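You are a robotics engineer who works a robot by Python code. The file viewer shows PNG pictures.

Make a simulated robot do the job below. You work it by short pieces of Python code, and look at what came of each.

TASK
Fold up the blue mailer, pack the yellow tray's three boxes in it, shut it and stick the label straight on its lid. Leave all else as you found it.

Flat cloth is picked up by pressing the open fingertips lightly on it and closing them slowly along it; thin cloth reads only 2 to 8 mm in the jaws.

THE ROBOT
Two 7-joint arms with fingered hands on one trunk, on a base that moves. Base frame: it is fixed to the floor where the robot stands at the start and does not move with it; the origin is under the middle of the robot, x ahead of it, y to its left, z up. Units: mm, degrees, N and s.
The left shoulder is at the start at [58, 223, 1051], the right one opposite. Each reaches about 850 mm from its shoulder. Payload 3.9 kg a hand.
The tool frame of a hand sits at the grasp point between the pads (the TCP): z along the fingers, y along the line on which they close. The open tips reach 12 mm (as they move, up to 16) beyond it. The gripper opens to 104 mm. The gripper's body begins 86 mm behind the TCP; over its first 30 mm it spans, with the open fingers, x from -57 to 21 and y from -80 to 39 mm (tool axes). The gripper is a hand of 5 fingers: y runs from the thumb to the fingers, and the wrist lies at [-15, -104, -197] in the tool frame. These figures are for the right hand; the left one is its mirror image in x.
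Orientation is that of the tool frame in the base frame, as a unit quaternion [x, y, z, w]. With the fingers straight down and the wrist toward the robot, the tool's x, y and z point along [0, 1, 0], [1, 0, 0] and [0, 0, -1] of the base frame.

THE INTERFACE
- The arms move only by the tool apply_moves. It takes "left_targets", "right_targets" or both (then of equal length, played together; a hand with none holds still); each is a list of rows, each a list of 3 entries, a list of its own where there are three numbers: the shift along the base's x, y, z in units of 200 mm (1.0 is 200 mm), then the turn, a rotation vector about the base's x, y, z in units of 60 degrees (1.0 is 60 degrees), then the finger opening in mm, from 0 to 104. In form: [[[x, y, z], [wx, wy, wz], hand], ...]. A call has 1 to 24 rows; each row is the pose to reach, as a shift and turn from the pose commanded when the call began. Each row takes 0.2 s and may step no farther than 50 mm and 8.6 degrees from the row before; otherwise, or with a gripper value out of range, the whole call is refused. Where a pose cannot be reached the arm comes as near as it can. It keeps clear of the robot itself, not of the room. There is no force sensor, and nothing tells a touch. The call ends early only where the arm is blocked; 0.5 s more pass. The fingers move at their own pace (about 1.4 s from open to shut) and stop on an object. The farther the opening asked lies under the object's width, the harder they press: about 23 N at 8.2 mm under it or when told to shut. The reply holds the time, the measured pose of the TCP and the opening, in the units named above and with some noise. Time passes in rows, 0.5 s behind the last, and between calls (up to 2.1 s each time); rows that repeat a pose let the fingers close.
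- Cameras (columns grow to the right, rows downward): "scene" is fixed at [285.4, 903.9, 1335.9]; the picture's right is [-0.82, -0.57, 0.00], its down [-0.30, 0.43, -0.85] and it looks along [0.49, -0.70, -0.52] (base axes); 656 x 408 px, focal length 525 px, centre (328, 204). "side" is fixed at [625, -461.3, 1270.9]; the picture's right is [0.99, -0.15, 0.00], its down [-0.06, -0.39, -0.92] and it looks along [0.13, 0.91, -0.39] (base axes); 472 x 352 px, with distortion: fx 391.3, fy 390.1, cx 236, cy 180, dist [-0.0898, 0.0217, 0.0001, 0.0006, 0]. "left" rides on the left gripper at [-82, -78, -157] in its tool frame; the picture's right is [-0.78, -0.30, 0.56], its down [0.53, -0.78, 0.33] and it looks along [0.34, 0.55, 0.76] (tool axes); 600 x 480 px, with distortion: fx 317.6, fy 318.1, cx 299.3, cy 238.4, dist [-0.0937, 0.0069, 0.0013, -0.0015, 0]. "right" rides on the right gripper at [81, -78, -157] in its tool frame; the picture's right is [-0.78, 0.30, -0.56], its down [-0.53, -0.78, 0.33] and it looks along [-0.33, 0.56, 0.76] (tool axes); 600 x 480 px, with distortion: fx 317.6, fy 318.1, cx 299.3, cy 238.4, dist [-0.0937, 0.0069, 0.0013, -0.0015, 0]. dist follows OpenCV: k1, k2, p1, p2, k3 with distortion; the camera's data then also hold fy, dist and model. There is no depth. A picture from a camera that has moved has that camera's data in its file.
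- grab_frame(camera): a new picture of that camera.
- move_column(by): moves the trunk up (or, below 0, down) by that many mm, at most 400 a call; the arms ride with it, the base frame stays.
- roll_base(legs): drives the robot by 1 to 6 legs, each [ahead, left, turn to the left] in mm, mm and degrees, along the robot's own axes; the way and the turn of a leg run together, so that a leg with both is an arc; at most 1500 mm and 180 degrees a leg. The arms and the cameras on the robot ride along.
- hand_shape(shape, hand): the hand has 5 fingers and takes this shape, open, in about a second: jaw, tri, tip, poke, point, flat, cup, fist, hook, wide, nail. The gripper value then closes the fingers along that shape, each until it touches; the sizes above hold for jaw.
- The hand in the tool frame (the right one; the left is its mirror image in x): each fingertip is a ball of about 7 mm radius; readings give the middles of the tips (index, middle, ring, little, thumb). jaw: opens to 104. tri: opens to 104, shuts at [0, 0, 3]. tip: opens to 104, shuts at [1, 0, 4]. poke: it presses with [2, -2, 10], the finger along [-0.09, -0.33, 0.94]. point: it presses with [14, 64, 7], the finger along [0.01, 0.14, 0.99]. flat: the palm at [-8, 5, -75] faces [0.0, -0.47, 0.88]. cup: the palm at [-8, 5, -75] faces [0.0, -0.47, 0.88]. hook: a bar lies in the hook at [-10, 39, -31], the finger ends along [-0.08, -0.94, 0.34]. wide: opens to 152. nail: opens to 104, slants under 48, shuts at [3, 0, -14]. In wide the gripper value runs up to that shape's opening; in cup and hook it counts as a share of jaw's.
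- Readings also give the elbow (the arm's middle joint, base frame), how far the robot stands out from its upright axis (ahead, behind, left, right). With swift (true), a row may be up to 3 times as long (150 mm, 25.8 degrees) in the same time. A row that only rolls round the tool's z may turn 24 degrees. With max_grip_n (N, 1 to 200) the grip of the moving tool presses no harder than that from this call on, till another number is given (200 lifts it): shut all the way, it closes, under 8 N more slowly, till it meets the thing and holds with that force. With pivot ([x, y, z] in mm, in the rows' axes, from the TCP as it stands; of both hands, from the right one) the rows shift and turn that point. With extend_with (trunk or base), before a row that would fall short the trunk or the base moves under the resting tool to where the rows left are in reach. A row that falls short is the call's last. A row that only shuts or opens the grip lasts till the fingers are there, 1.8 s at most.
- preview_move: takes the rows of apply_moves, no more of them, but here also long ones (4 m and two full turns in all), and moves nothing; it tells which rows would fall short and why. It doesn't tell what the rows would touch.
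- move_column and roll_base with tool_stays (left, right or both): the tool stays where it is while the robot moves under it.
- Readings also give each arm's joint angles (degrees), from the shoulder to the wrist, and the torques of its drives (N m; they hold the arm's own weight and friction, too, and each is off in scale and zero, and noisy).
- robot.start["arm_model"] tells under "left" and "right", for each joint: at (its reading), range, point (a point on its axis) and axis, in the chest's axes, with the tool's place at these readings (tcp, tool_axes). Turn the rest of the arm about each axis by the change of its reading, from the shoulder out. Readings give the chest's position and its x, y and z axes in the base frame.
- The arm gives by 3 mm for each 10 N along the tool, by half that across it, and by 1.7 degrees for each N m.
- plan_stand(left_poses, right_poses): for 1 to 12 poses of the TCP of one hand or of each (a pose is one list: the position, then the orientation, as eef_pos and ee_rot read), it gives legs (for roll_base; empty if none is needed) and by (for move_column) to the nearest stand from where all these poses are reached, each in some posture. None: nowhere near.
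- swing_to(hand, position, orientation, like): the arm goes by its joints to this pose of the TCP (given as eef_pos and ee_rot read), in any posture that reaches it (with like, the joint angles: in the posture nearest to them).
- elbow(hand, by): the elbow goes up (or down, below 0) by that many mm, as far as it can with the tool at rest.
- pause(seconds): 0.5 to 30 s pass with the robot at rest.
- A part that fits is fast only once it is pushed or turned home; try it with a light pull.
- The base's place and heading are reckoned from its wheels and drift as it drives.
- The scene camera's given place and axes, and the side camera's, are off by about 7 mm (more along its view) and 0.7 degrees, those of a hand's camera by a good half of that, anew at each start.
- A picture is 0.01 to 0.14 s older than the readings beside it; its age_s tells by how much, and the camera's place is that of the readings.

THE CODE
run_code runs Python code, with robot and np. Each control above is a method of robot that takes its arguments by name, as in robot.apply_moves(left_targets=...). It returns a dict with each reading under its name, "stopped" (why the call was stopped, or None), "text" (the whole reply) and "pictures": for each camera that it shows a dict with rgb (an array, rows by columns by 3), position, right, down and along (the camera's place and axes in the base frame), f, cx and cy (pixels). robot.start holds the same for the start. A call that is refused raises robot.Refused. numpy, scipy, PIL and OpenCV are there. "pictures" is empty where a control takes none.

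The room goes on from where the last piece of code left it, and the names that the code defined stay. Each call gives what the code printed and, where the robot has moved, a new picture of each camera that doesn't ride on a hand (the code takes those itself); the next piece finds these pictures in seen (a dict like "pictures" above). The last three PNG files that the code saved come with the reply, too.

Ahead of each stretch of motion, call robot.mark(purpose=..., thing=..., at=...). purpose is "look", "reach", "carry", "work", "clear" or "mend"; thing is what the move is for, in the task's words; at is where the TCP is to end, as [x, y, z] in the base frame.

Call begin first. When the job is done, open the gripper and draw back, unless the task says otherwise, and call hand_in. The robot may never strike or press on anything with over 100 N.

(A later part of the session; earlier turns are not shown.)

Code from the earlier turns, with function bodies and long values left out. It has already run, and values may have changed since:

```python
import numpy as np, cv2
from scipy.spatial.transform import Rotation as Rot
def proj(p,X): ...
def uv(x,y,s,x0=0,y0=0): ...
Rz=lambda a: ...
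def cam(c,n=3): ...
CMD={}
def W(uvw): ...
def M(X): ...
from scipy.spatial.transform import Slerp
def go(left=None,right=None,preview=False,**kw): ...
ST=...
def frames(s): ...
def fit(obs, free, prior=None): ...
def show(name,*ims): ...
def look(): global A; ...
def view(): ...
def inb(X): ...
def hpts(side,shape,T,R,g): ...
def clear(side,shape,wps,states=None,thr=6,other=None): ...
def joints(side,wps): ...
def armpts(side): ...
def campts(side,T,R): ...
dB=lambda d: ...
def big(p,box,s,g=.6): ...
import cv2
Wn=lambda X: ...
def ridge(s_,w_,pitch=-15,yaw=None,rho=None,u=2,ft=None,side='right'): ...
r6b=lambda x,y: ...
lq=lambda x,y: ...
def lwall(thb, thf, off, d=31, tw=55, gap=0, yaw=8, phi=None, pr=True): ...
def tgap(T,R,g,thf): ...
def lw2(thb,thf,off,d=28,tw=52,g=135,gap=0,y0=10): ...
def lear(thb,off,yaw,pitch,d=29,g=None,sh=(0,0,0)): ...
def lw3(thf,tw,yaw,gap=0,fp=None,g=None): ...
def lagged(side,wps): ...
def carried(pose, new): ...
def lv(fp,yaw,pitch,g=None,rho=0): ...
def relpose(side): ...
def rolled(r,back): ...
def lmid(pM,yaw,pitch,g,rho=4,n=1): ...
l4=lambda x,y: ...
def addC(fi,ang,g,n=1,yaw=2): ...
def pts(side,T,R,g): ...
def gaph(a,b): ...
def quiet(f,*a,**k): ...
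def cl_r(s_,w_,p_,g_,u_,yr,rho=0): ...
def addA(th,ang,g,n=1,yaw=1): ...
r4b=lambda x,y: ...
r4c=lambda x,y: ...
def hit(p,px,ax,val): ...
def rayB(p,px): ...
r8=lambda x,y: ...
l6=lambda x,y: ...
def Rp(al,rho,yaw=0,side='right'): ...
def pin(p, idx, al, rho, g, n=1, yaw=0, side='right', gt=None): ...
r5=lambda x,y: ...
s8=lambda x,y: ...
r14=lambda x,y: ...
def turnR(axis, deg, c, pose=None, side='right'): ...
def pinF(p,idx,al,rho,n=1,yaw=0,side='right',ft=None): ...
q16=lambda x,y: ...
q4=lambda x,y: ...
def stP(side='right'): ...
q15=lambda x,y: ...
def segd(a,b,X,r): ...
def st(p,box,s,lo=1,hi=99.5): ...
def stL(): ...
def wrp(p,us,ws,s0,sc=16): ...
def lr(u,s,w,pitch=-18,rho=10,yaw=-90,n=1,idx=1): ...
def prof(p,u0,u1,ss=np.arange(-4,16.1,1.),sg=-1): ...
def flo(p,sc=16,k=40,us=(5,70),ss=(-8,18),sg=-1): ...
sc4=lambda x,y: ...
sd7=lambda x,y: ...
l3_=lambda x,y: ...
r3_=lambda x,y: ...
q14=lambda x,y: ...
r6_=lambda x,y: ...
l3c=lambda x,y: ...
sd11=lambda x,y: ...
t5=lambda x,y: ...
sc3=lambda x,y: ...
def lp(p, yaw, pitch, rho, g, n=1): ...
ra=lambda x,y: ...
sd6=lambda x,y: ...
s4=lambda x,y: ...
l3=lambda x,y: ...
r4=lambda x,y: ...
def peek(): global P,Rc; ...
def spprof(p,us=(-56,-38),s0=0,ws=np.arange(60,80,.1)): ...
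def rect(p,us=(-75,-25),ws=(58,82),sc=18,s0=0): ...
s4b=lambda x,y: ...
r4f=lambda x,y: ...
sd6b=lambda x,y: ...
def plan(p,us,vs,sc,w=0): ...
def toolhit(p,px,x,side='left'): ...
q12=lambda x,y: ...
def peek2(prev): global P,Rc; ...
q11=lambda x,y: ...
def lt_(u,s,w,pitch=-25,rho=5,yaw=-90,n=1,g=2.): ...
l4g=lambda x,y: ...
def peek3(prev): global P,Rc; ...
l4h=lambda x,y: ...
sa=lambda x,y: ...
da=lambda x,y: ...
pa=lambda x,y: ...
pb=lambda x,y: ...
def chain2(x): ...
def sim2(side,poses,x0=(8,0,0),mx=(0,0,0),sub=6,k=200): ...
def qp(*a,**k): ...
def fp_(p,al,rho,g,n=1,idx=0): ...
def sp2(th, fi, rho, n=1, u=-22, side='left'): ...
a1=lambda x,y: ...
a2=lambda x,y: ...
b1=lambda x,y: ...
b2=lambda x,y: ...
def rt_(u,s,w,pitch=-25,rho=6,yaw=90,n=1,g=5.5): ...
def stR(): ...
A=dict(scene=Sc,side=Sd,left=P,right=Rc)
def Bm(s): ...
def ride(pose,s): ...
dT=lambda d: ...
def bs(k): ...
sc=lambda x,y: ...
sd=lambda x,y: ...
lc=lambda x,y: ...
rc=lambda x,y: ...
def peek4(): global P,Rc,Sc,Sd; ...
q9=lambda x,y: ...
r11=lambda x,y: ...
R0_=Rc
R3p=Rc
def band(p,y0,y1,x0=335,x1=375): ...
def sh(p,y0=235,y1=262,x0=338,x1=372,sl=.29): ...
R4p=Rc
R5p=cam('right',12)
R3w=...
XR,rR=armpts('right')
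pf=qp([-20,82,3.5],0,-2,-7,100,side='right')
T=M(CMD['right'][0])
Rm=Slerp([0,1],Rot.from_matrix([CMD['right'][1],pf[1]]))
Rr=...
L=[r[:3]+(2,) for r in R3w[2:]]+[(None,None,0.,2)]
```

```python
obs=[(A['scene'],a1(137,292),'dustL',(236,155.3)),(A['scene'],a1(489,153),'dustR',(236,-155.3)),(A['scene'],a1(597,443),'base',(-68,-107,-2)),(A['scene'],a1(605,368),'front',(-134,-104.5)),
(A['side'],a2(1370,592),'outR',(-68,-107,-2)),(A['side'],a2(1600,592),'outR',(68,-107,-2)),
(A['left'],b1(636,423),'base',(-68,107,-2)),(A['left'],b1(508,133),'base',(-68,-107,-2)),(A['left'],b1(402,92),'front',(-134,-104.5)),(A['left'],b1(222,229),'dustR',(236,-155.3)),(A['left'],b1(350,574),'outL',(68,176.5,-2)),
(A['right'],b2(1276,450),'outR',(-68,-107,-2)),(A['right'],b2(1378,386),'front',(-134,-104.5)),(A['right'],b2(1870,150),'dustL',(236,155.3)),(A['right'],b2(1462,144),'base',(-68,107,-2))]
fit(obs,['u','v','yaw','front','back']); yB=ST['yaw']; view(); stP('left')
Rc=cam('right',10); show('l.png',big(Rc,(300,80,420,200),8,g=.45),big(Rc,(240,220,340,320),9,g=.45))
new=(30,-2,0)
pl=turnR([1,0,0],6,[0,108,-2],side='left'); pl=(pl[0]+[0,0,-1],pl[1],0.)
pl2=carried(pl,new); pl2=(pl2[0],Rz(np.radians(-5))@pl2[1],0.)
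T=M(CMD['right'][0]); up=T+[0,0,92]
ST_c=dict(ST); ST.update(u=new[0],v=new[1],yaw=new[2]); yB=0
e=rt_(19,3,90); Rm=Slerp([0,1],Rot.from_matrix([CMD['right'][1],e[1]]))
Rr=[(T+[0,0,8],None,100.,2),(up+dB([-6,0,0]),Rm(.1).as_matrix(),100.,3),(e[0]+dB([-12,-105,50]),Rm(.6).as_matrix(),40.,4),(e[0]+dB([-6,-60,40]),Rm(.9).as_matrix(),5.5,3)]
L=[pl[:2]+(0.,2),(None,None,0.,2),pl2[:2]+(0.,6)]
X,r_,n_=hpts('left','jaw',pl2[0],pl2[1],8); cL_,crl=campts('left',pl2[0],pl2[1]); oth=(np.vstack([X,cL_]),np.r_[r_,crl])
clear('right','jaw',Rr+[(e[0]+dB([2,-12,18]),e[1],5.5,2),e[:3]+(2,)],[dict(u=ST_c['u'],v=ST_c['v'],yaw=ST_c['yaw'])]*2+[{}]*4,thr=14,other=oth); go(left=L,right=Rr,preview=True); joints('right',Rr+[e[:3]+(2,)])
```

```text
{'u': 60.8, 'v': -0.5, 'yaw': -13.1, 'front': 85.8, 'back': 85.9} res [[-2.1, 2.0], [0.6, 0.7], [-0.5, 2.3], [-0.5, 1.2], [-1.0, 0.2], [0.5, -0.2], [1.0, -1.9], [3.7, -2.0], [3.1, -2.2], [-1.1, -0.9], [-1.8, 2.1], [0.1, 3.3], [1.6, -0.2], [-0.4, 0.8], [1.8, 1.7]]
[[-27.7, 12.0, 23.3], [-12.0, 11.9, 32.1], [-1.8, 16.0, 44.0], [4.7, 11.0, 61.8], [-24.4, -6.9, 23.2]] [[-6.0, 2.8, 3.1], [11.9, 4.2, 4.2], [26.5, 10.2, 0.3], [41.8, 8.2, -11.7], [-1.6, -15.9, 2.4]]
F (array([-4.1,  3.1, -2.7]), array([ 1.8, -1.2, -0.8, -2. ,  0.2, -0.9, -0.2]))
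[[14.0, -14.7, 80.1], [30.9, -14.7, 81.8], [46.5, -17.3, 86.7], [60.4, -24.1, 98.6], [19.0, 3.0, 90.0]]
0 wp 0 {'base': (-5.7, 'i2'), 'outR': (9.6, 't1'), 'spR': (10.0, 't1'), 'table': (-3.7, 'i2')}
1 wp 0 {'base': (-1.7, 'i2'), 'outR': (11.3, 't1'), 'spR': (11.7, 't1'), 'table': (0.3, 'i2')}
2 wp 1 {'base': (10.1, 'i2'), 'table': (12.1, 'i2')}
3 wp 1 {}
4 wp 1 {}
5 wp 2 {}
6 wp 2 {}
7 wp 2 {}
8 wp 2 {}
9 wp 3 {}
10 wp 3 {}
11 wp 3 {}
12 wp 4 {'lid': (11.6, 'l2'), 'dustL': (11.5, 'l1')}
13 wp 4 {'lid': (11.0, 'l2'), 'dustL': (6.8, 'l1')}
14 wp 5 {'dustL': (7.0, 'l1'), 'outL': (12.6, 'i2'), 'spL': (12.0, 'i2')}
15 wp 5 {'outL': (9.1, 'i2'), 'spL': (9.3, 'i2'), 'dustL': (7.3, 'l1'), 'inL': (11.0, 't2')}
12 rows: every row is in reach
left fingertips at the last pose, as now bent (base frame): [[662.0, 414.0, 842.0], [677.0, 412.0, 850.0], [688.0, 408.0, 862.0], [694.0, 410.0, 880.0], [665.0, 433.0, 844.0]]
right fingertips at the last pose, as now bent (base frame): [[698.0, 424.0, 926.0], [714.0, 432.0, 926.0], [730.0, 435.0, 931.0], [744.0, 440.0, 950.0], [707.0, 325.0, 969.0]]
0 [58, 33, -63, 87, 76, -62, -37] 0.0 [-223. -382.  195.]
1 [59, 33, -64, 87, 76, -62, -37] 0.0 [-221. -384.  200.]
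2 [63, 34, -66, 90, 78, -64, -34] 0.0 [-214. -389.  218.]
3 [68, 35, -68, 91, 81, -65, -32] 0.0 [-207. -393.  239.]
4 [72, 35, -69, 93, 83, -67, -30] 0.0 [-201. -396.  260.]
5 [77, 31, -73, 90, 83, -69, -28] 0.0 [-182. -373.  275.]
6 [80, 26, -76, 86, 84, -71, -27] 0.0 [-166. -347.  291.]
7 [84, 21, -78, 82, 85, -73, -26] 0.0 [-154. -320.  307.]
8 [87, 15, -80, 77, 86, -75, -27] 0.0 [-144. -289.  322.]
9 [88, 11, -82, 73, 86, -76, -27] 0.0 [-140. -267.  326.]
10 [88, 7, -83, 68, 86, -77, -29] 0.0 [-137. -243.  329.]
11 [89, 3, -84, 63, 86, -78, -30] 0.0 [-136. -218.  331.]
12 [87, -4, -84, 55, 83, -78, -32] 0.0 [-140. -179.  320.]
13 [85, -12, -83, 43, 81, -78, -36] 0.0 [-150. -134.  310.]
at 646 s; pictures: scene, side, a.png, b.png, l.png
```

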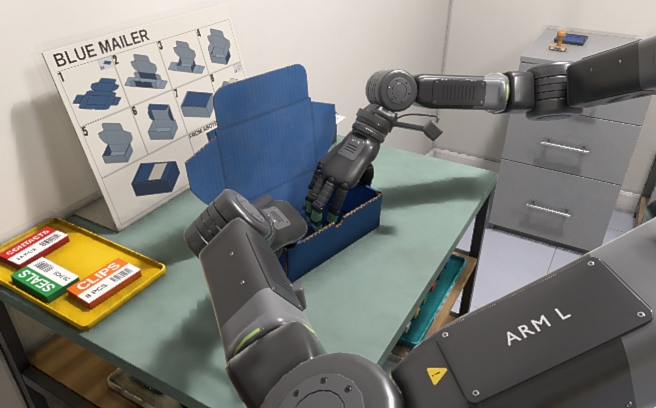

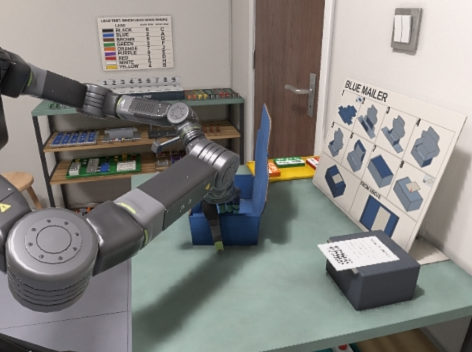

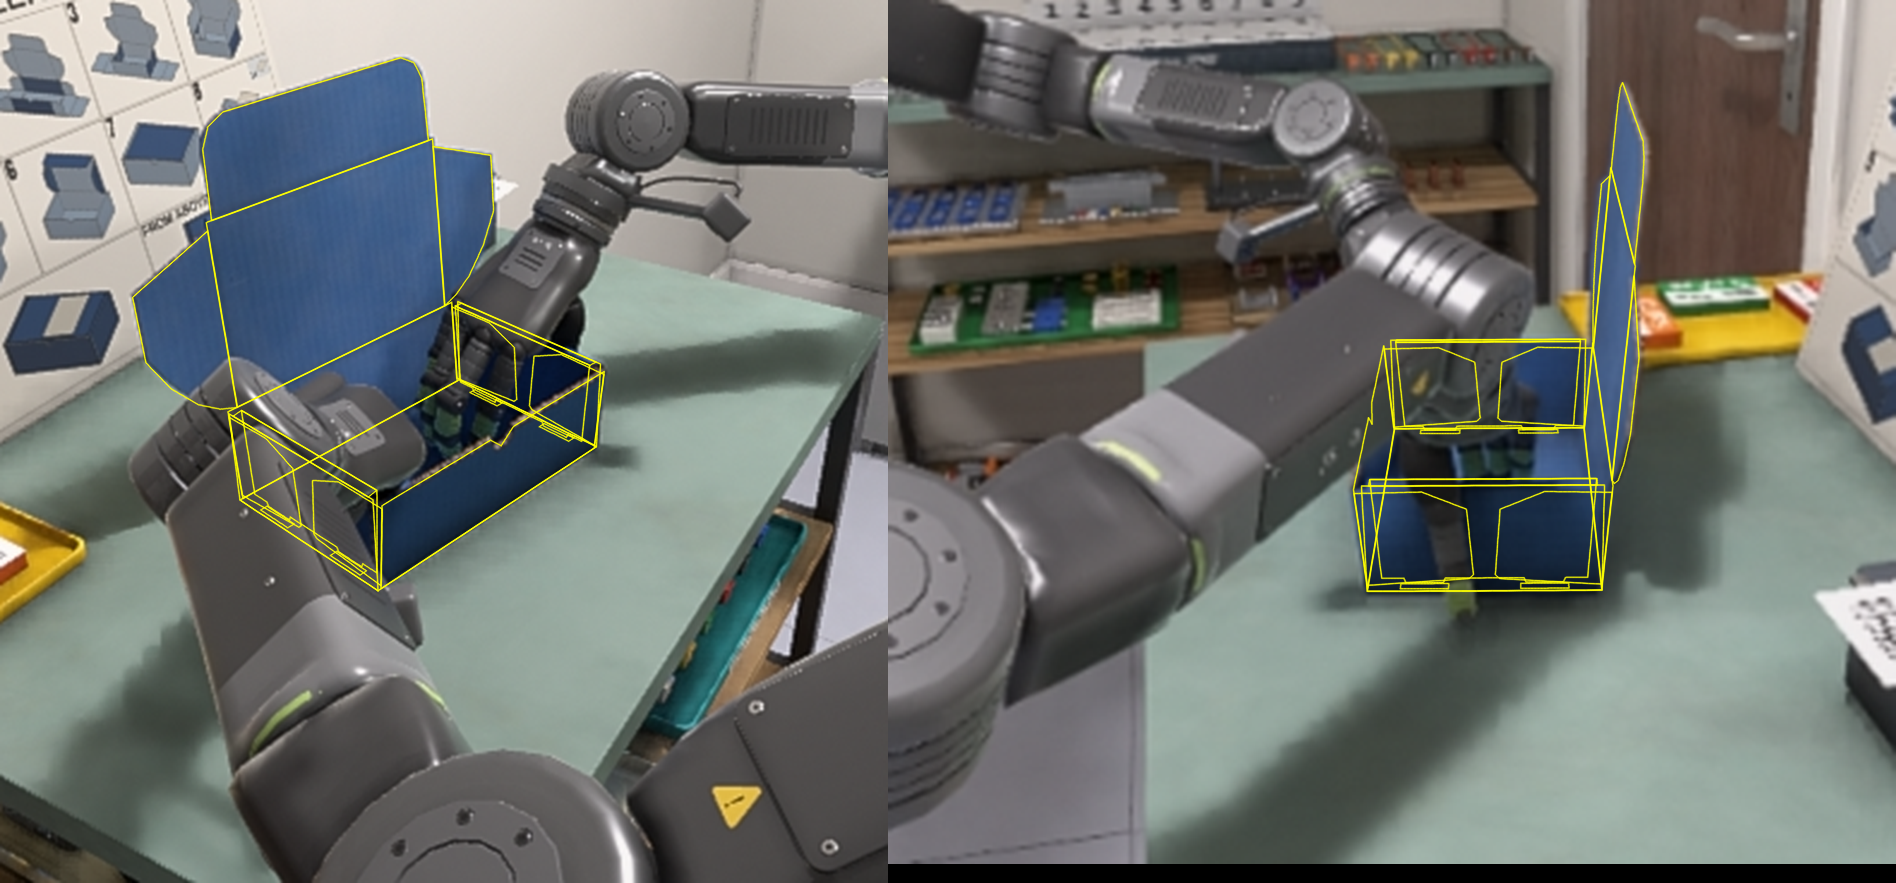

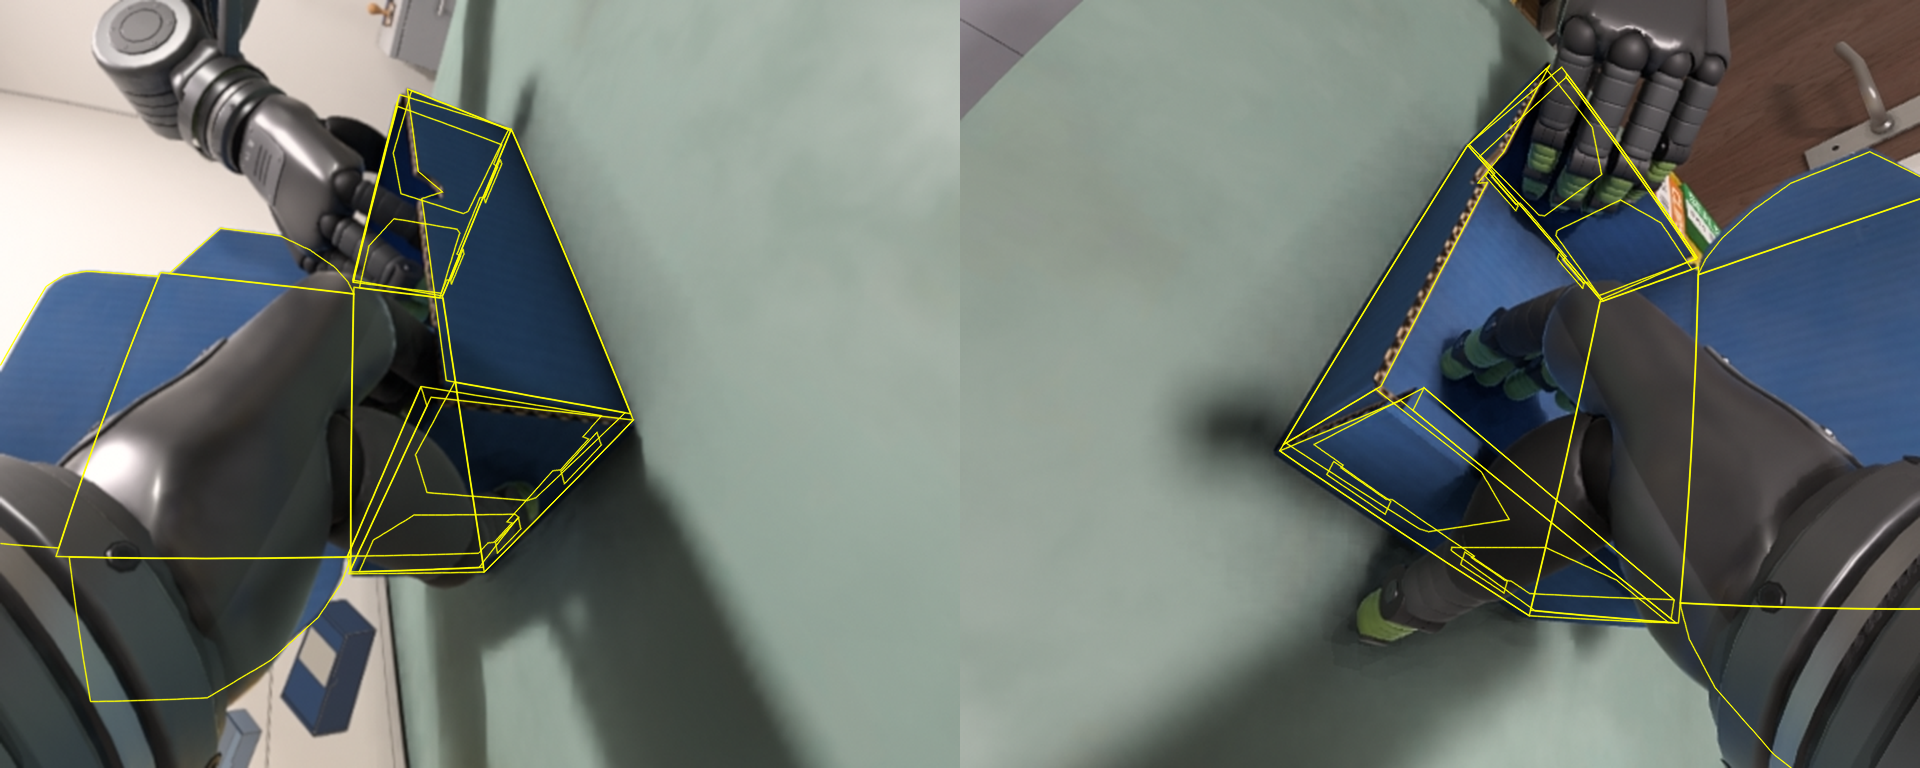

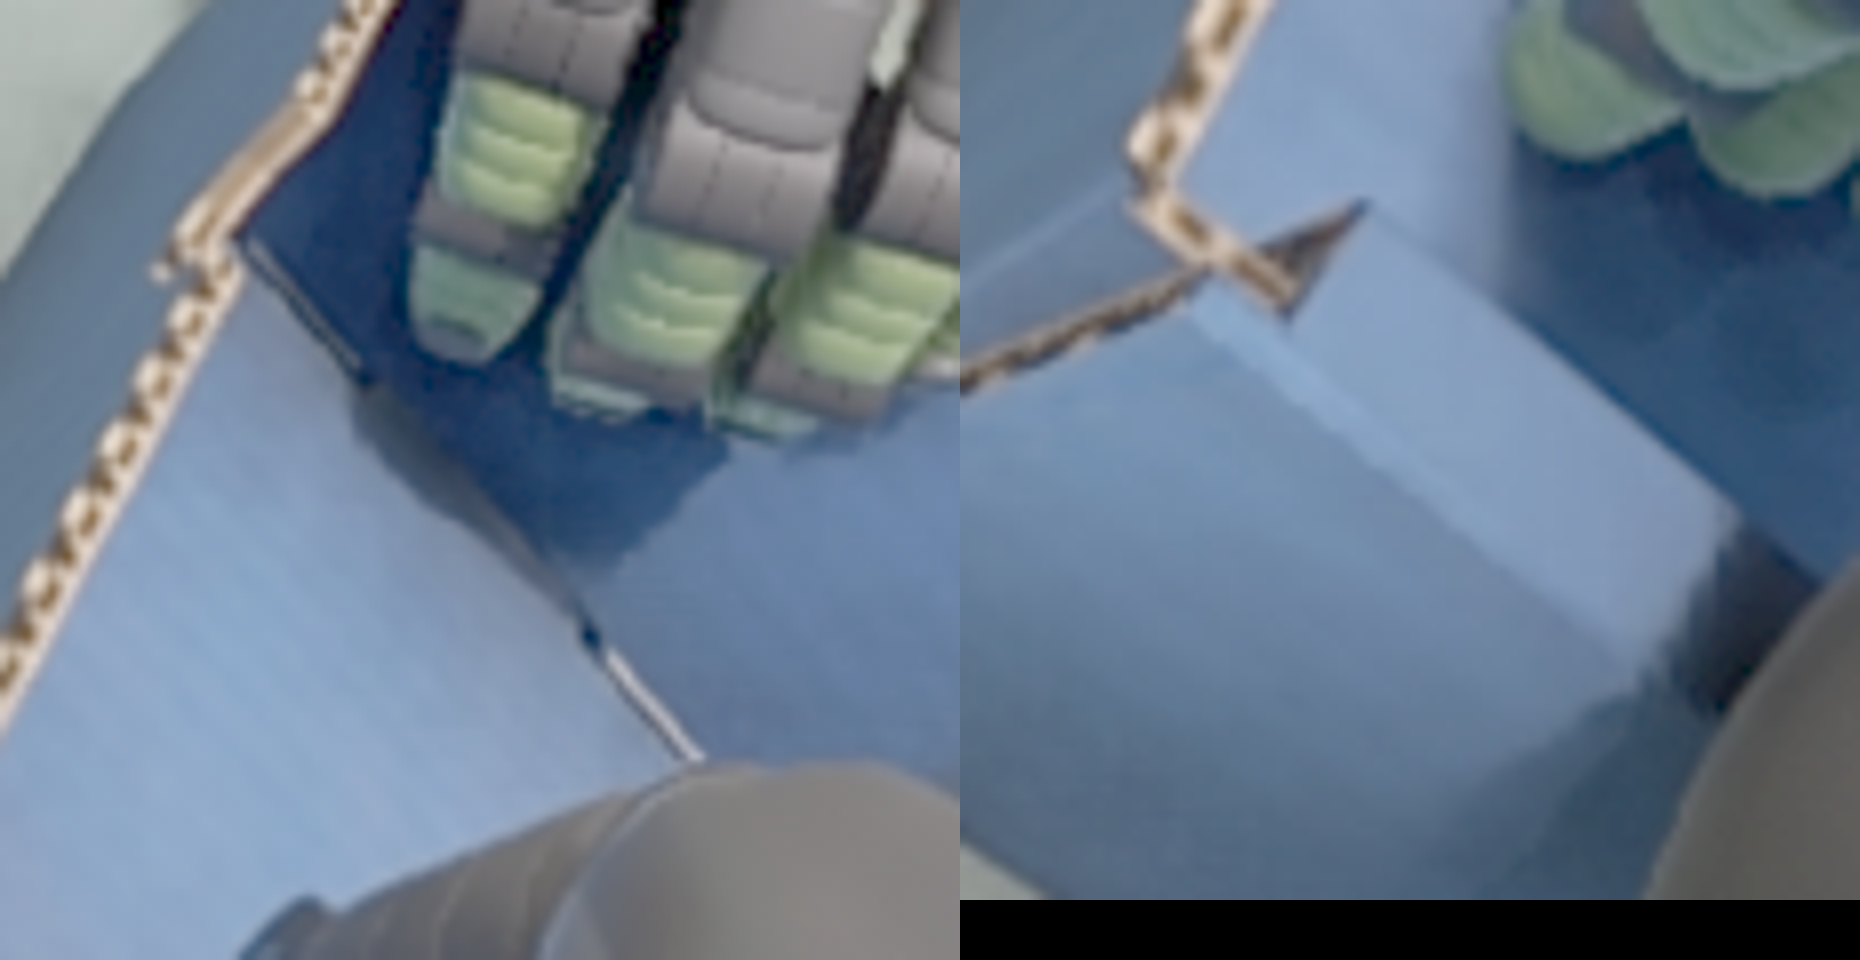

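```python
Rr=[(T+[0,0,8],None,100.,2),(up+dB([-6,0,0]),Rm(.1).as_matrix(),100.,3),(e[0]+dB([-24,-105,50]),Rm(.6).as_matrix(),40.,4),(e[0]+dB([-18,-60,40]),Rm(.9).as_matrix(),5.5,3)]
L=[pl[:2]+(0.,2),(None,None,0.,3),pl2[:2]+(0.,6)]
robot.mark(purpose='carry',thing='blue mailer (square it up within reach of the right thumb)',at=[float(x) for x in W(pl2[0])])
go(left=L,right=Rr,max_grip_n=12); look(); stP('left')
```

```text
left tcp [ 7.71 92.06 26.21] err [ 1.5  -0.74  0.93] 1.3deg g 5.4 q [ 60.  48. -77. 105.  73. -34. -52.] tq [12.34, 2.86, 5.34, 2.44, 0.45, 0.41, -0.08]
   tips [[3.7, 86.5, 20.8], [19.6, 87.0, 29.4], [30.1, 85.5, 41.6], [36.0, 85.2, 60.1], [8.7, 105.5, 23.5]]
right tcp [ 31.09  53.23 128.11] err [-0.09  0.46  0.86] 1.2deg g 4.9 q [ 80.   3. -69.  67.  73. -88. -30.] tq [18.77, 0.19, 5.27, 3.57, 0.2, 0.4, 0.16]
   tips [[26.7, 60.5, 119.5], [42.7, 61.1, 122.0], [58.9, 62.1, 126.5], [73.9, 68.4, 138.1], [31.7, 43.2, 129.5]]
  >> left joints allow a turn about the tool's z of: [50.0, -120.0]
  >> right joints allow a turn about the tool's z of: [140.0, -40.0]
[[-26.3, 18.5, 21.8], [-10.4, 18.0, 30.4], [0.1, 19.5, 42.6], [6.0, 19.8, 61.1], [-21.3, -0.5, 24.5]] [[-6.1, 5.5, 2.9], [11.9, 4.2, 4.2], [27.4, 5.6, -0.2], [42.4, 6.6, -12.5], [-1.1, -13.6, 1.5]]
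F (array([-4.7,  3.5,  4. ]), array([ 1.3, -1.2,  0.1, -1.1,  0.5, -0.9, -0.2]))
at 649 s; pictures: scene, side, a.png, b.png
```

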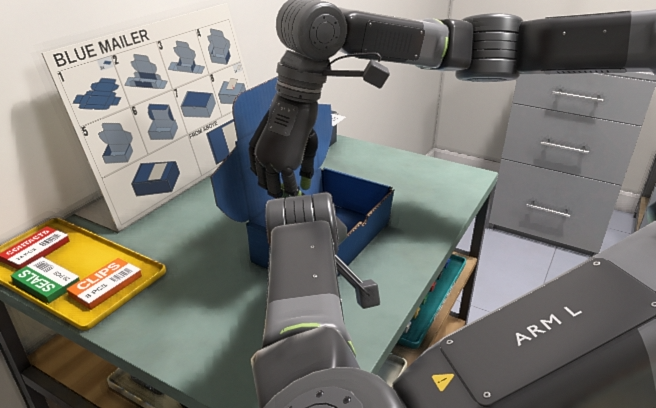

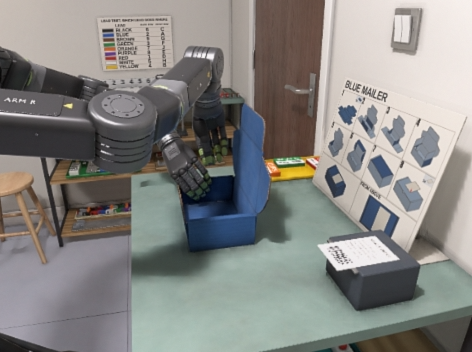

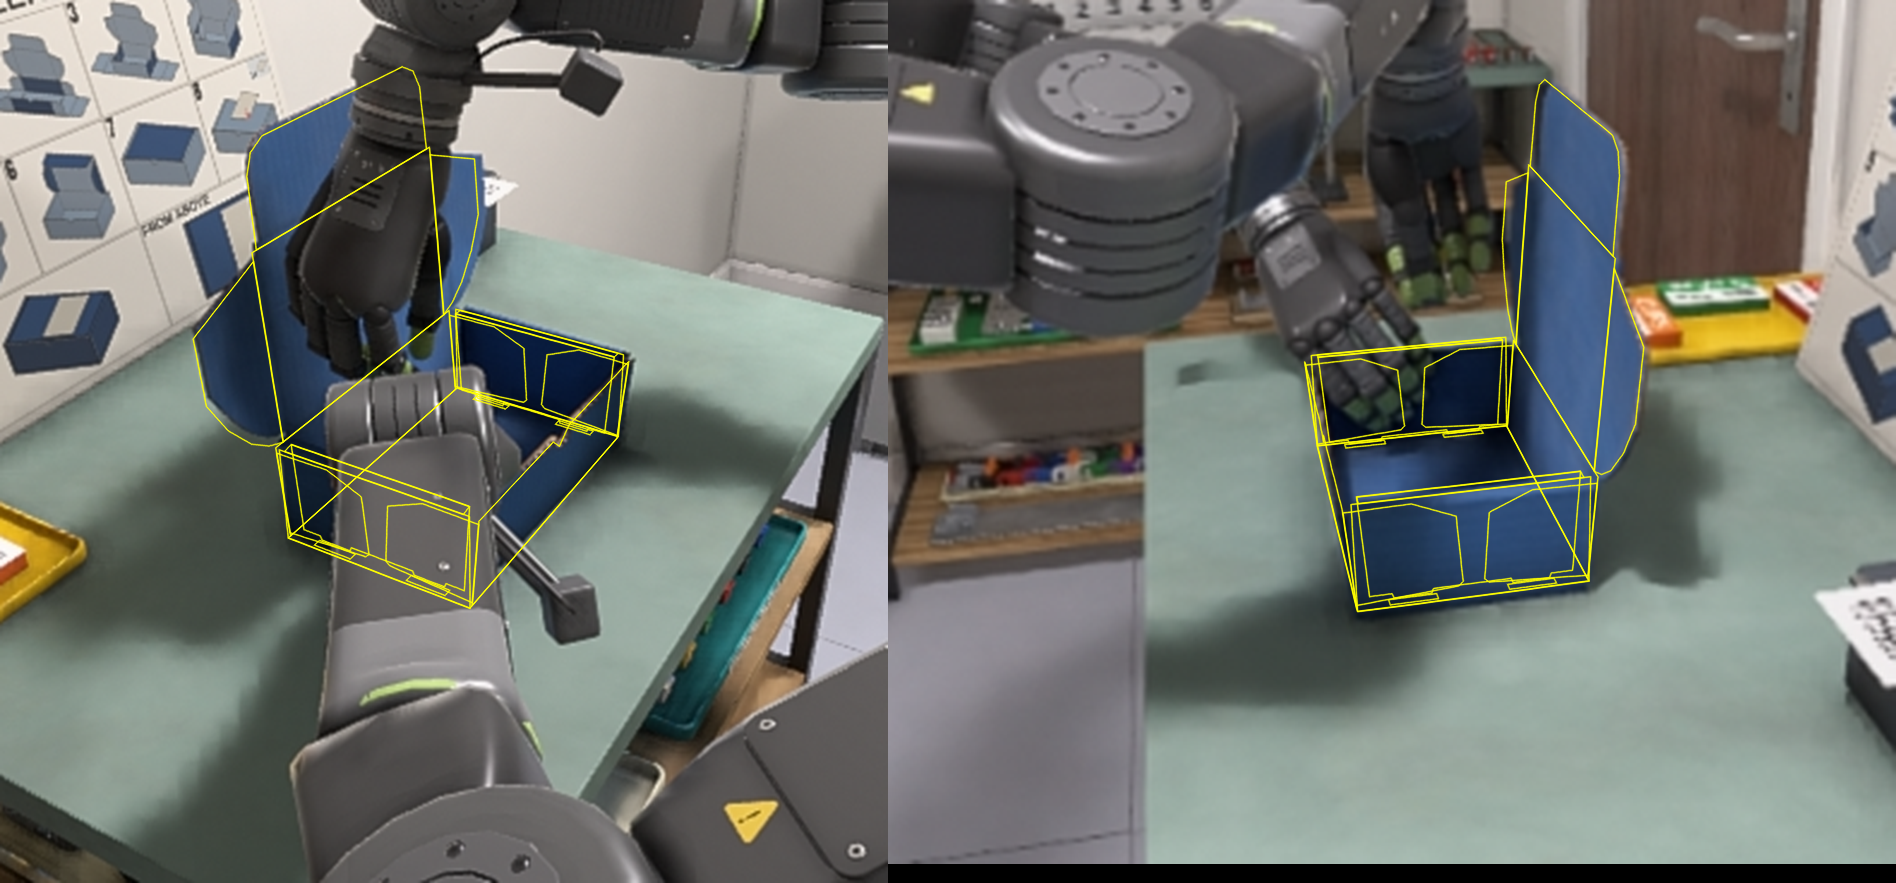

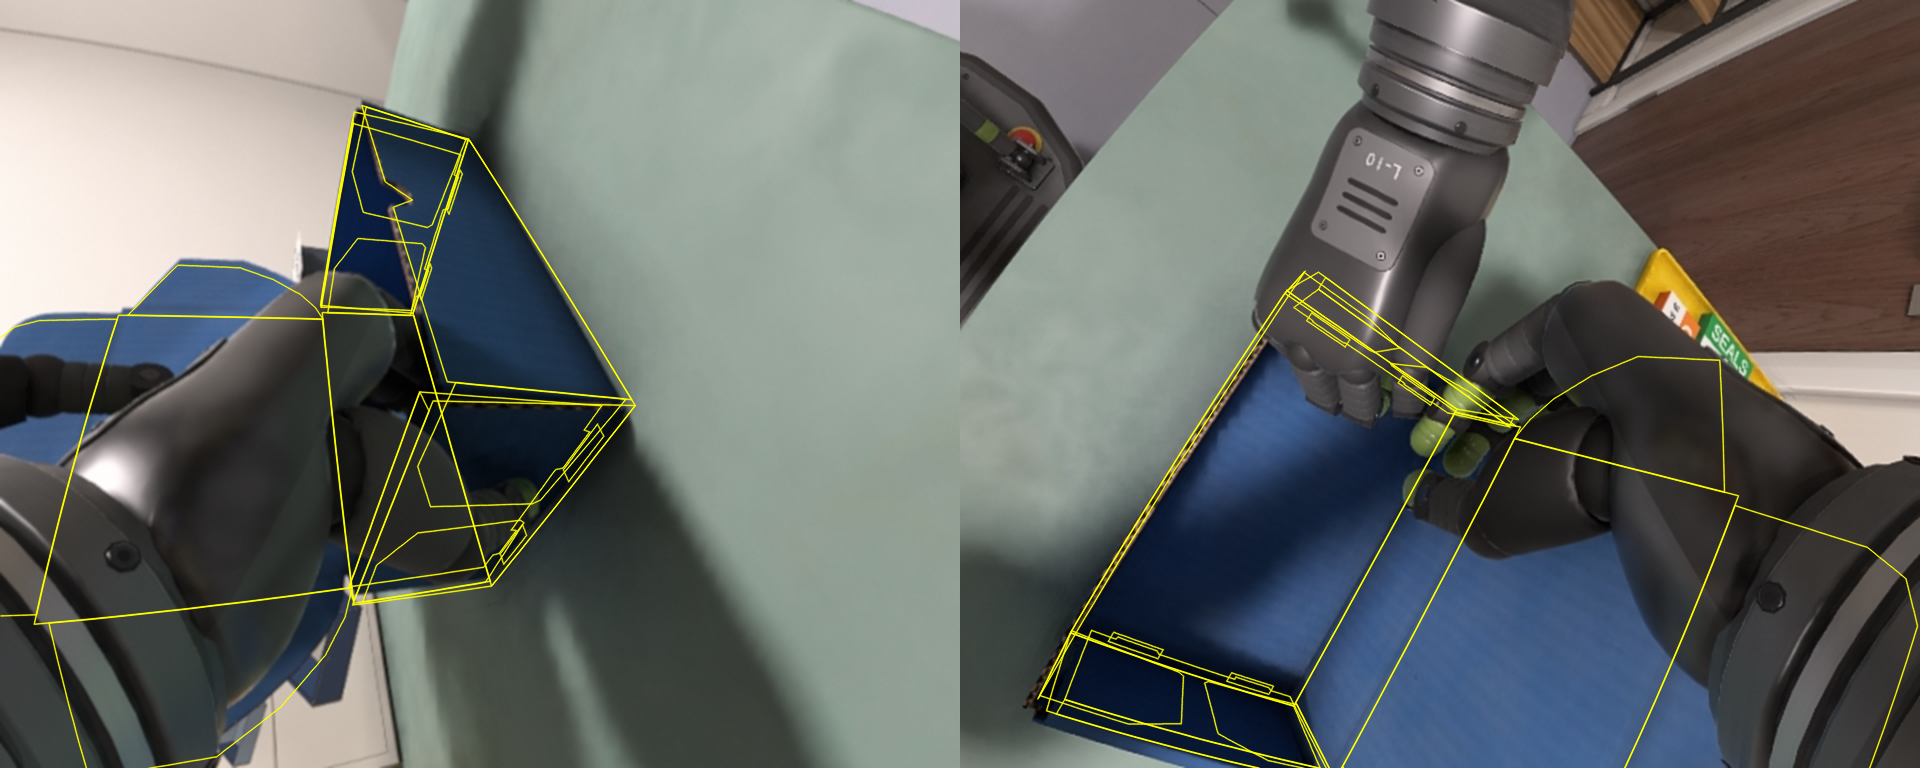

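```python
Rc=cam('right',30); Sd=A['side']; Sc=A['scene']; P=A['left']
show('a.png',big(Rc,(30,370,250,480),9,g=.35))
show('b.png',big(Sc,(185,130,405,290),5,g=.5),big(Sd,(170,100,280,260),7,g=.6))
```

```text
at 649 s; pictures: a.png, b.png
```

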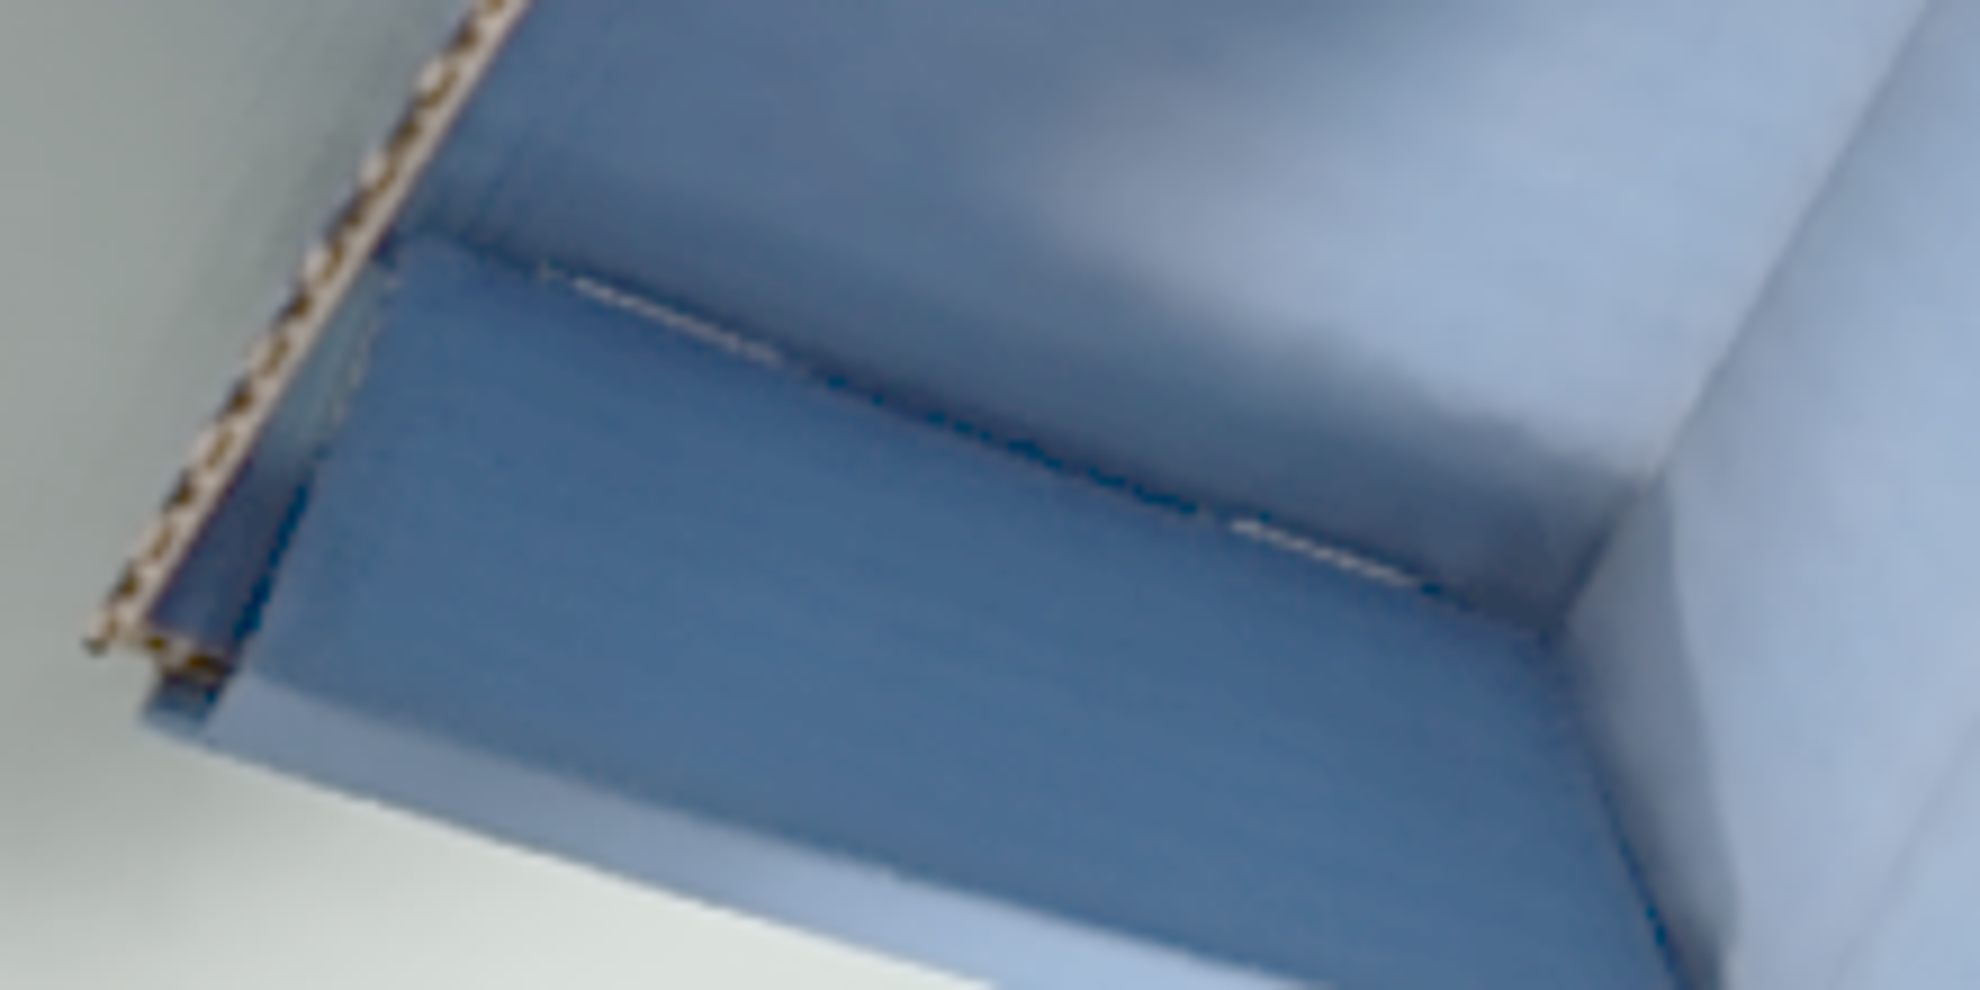

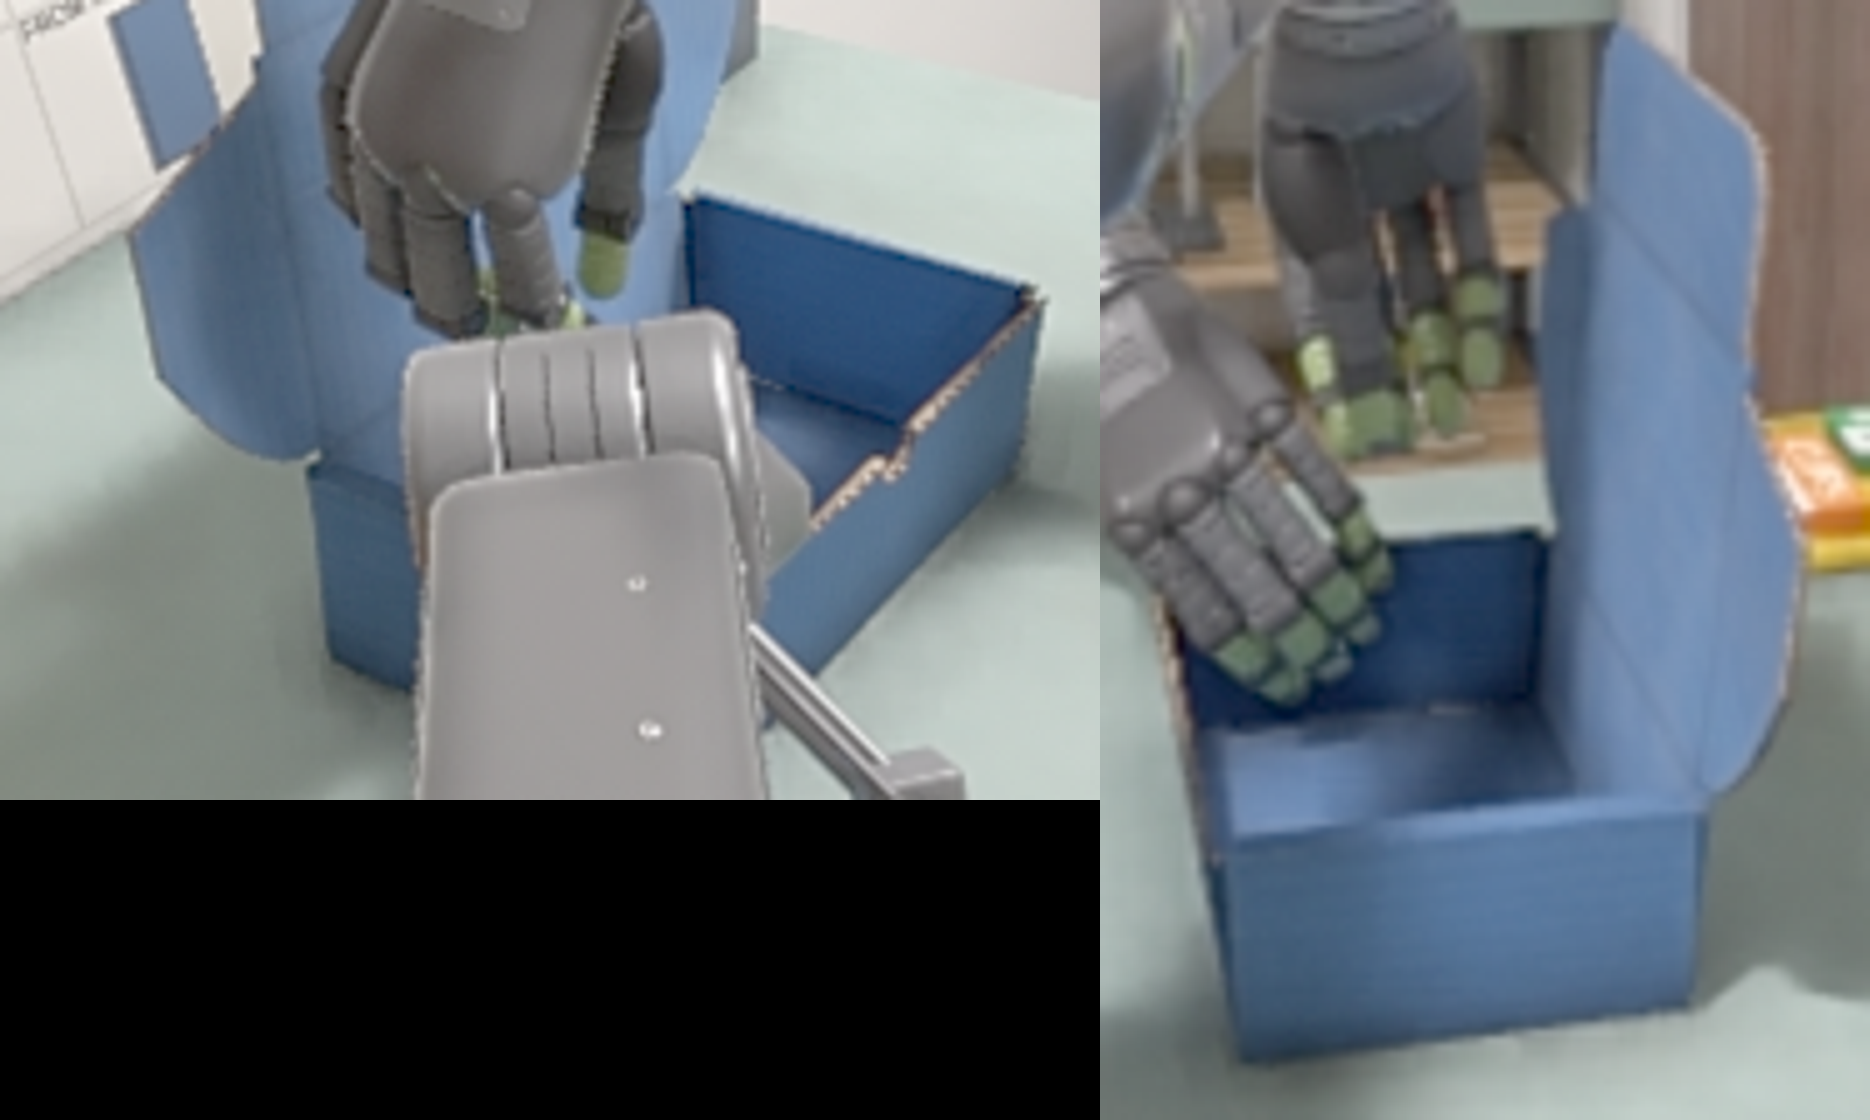

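```python
sc=lambda x,y:uv(x,y,5,185,130); sd=lambda x,y:uv(x-1100,y,7,170,100); rc=lambda x,y:uv(x,y,9,30,370)
obs=[(Sc,sc(133,233),'dustL',(236,155.3)),(Sc,sc(1046,298),'front',(-134,-104.5)),(Sc,sc(1020,470),'base',(-68,-107,-2)),(Sc,sc(330,657),'outL',(68,107,-2)),(Sc,sc(308,468),'outL',(68,176.5,-2)),
(Sd,sd(1240,1062),'outR',(-68,-107,-2)),(Sd,sd(1692,1005),'outR',(68,-107,-2)),(Sd,sd(1700,815),'outR',(68,-176.5,-2)),(Sd,sd(1550,215),'dustL',(236,155.3)),
(Rc,rc(90,648),'front',(-134,-104.5,-2)),(Rc,rc(140,715),'outR',(-68,-176.5,-2)),(Rc,b2(1722,359),'dustL',(236,155.3)),
(P,b1(634,420),'base',(-68,107,-2)),(P,b1(359,101),'front',(-134,-104.5)),(P,b1(180,259),'dustR',(236,-155.3))]
fit(obs,['u','v','yaw','front','back','roll','w']); yB=ST['yaw']; stP('left')
def endv(p,Sx,u0=-64,sg=-1,sc=22,ss=(-8,14),ws=(60,80),g=.5):
    s2,ww=np.meshgrid(np.arange(*ss,1/sc),np.arange(ws[1],ws[0],-1/sc)); X=np.c_[np.full(s2.size,u0),sg*(107-s2.ravel()),ww.ravel()-1]
    B=frames(Sx)['base']; px=proj(p,Wn(X@B[:3,:3].T+B[:3,3])).reshape(*s2.shape,2).astype(np.float32)
    a=cv2.remap(p['rgb'].astype(np.float32),px[...,0],px[...,1],cv2.INTER_CUBIC); a=(np.clip(a/np.percentile(a,95),0,1)**g*255).astype(np.uint8)
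    a[::2*sc,:12]=[255,255,0]; a[-12:,::2*sc]=[255,255,0]; return a
Sx=dict(ST,u=58.6,v=-5.3,yaw=-11.9,roll=.9,w=.3)
show('a.png',*[endv(p,Sx,g=.8) for p in (R0_,R3p,R4p,R5p)])
def footv(p,sg=-1,s0=8,sc=14,us=(-66,66),ws=(-6,12)):
    uu,ww=np.meshgrid(np.arange(*us,1/sc),np.arange(ws[1],ws[0],-1/sc)); X=np.c_[uu.ravel(),np.full(uu.size,sg*(107-s0)),ww.ravel()]
    B=frames(ST)['base']; px=proj(p,Wn(X@B[:3,:3].T+B[:3,3])).reshape(*uu.shape,2).astype(np.float32)
    a=cv2.remap(p['rgb'].astype(np.float32),px[...,0],px[...,1],cv2.INTER_CUBIC); b=(np.clip(a/np.percentile(a,99),0,1)**.7*255).astype(np.uint8); b[::2*sc,:20]=[255,255,0]; return a,b
a_,b_=footv(Rc); show('b.png',b_); print(inb(M(Rc['position'])))
for nm,sl in (('tabF',(-43,-27)),('mid',(-12,12)),('tabB',(27,43))): print(nm,a_[::7,int((sl[0]+66)*14):int((sl[1]+66)*14),0].mean(1).round(0).tolist())
```

```text
{'u': 29.0, 'v': -4.4, 'yaw': -0.7, 'front': 86.3, 'back': 85.9, 'roll': 0.4, 'w': 1.3} res [[0.3, 1.2], [-0.8, 0.4], [0.1, -1.5], [-0.8, 1.1], [0.1, 1.6], [-0.6, -1.0], [-0.4, -1.0], [-1.0, -3.1], [-1.8, -0.7], [1.2, -4.3], [1.3, -0.1], [0.1, 7.0], [-1.4, -11.2], [1.1, -0.4], [-1.4, -0.9]]
[[-26.4, 16.3, 19.8], [-10.5, 15.5, 28.4], [0.0, 16.7, 40.7], [5.9, 16.8, 59.2], [-21.6, -2.8, 22.4]] [[-6.1, 5.5, 2.9], [11.9, 4.2, 4.2], [27.4, 5.6, -0.2], [42.4, 6.6, -12.5], [-1.1, -13.6, 1.5]]
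F (array([-4.7,  3.5,  4. ]), array([ 1.3, -1.2,  0.1, -1.1,  0.5, -0.9, -0.2]))
[[-98.33  42.85 297.7 ]]
tabF [2.0, 2.0, 2.0, 2.0, 2.0, 3.0, 5.0, 8.0, 11.0, 12.0, 12.0, 10.0, 6.0, 3.0, 2.0, 1.0, 1.0, 2.0, 3.0, 3.0, 4.0, 4.0, 5.0, 5.0, 5.0, 5.0, 5.0, 5.0, 5.0, 5.0, 5.0, 6.0, 6.0, 6.0, 6.0, 6.0]
mid [4.0, 4.0, 3.0, 2.0, 1.0, 1.0, 0.0, 0.0, 1.0, 1.0, 1.0, 2.0, 2.0, 2.0, 2.0, 2.0, 3.0, 3.0, 4.0, 4.0, 4.0, 5.0, 5.0, 5.0, 5.0, 5.0, 5.0, 5.0, 5.0, 6.0, 6.0, 6.0, 6.0, 6.0, 6.0, 6.0]
tabB [2.0, 3.0, 6.0, 9.0, 12.0, 14.0, 13.0, 11.0, 7.0, 4.0, 1.0, 1.0, 1.0, 1.0, 2.0, 2.0, 3.0, 3.0, 4.0, 4.0, 4.0, 4.0, 4.0, 4.0, 4.0, 4.0, 4.0, 5.0, 5.0, 5.0, 5.0, 5.0, 5.0, 5.0, 5.0, 5.0]
at 649 s; pictures: a.png, b.png
```

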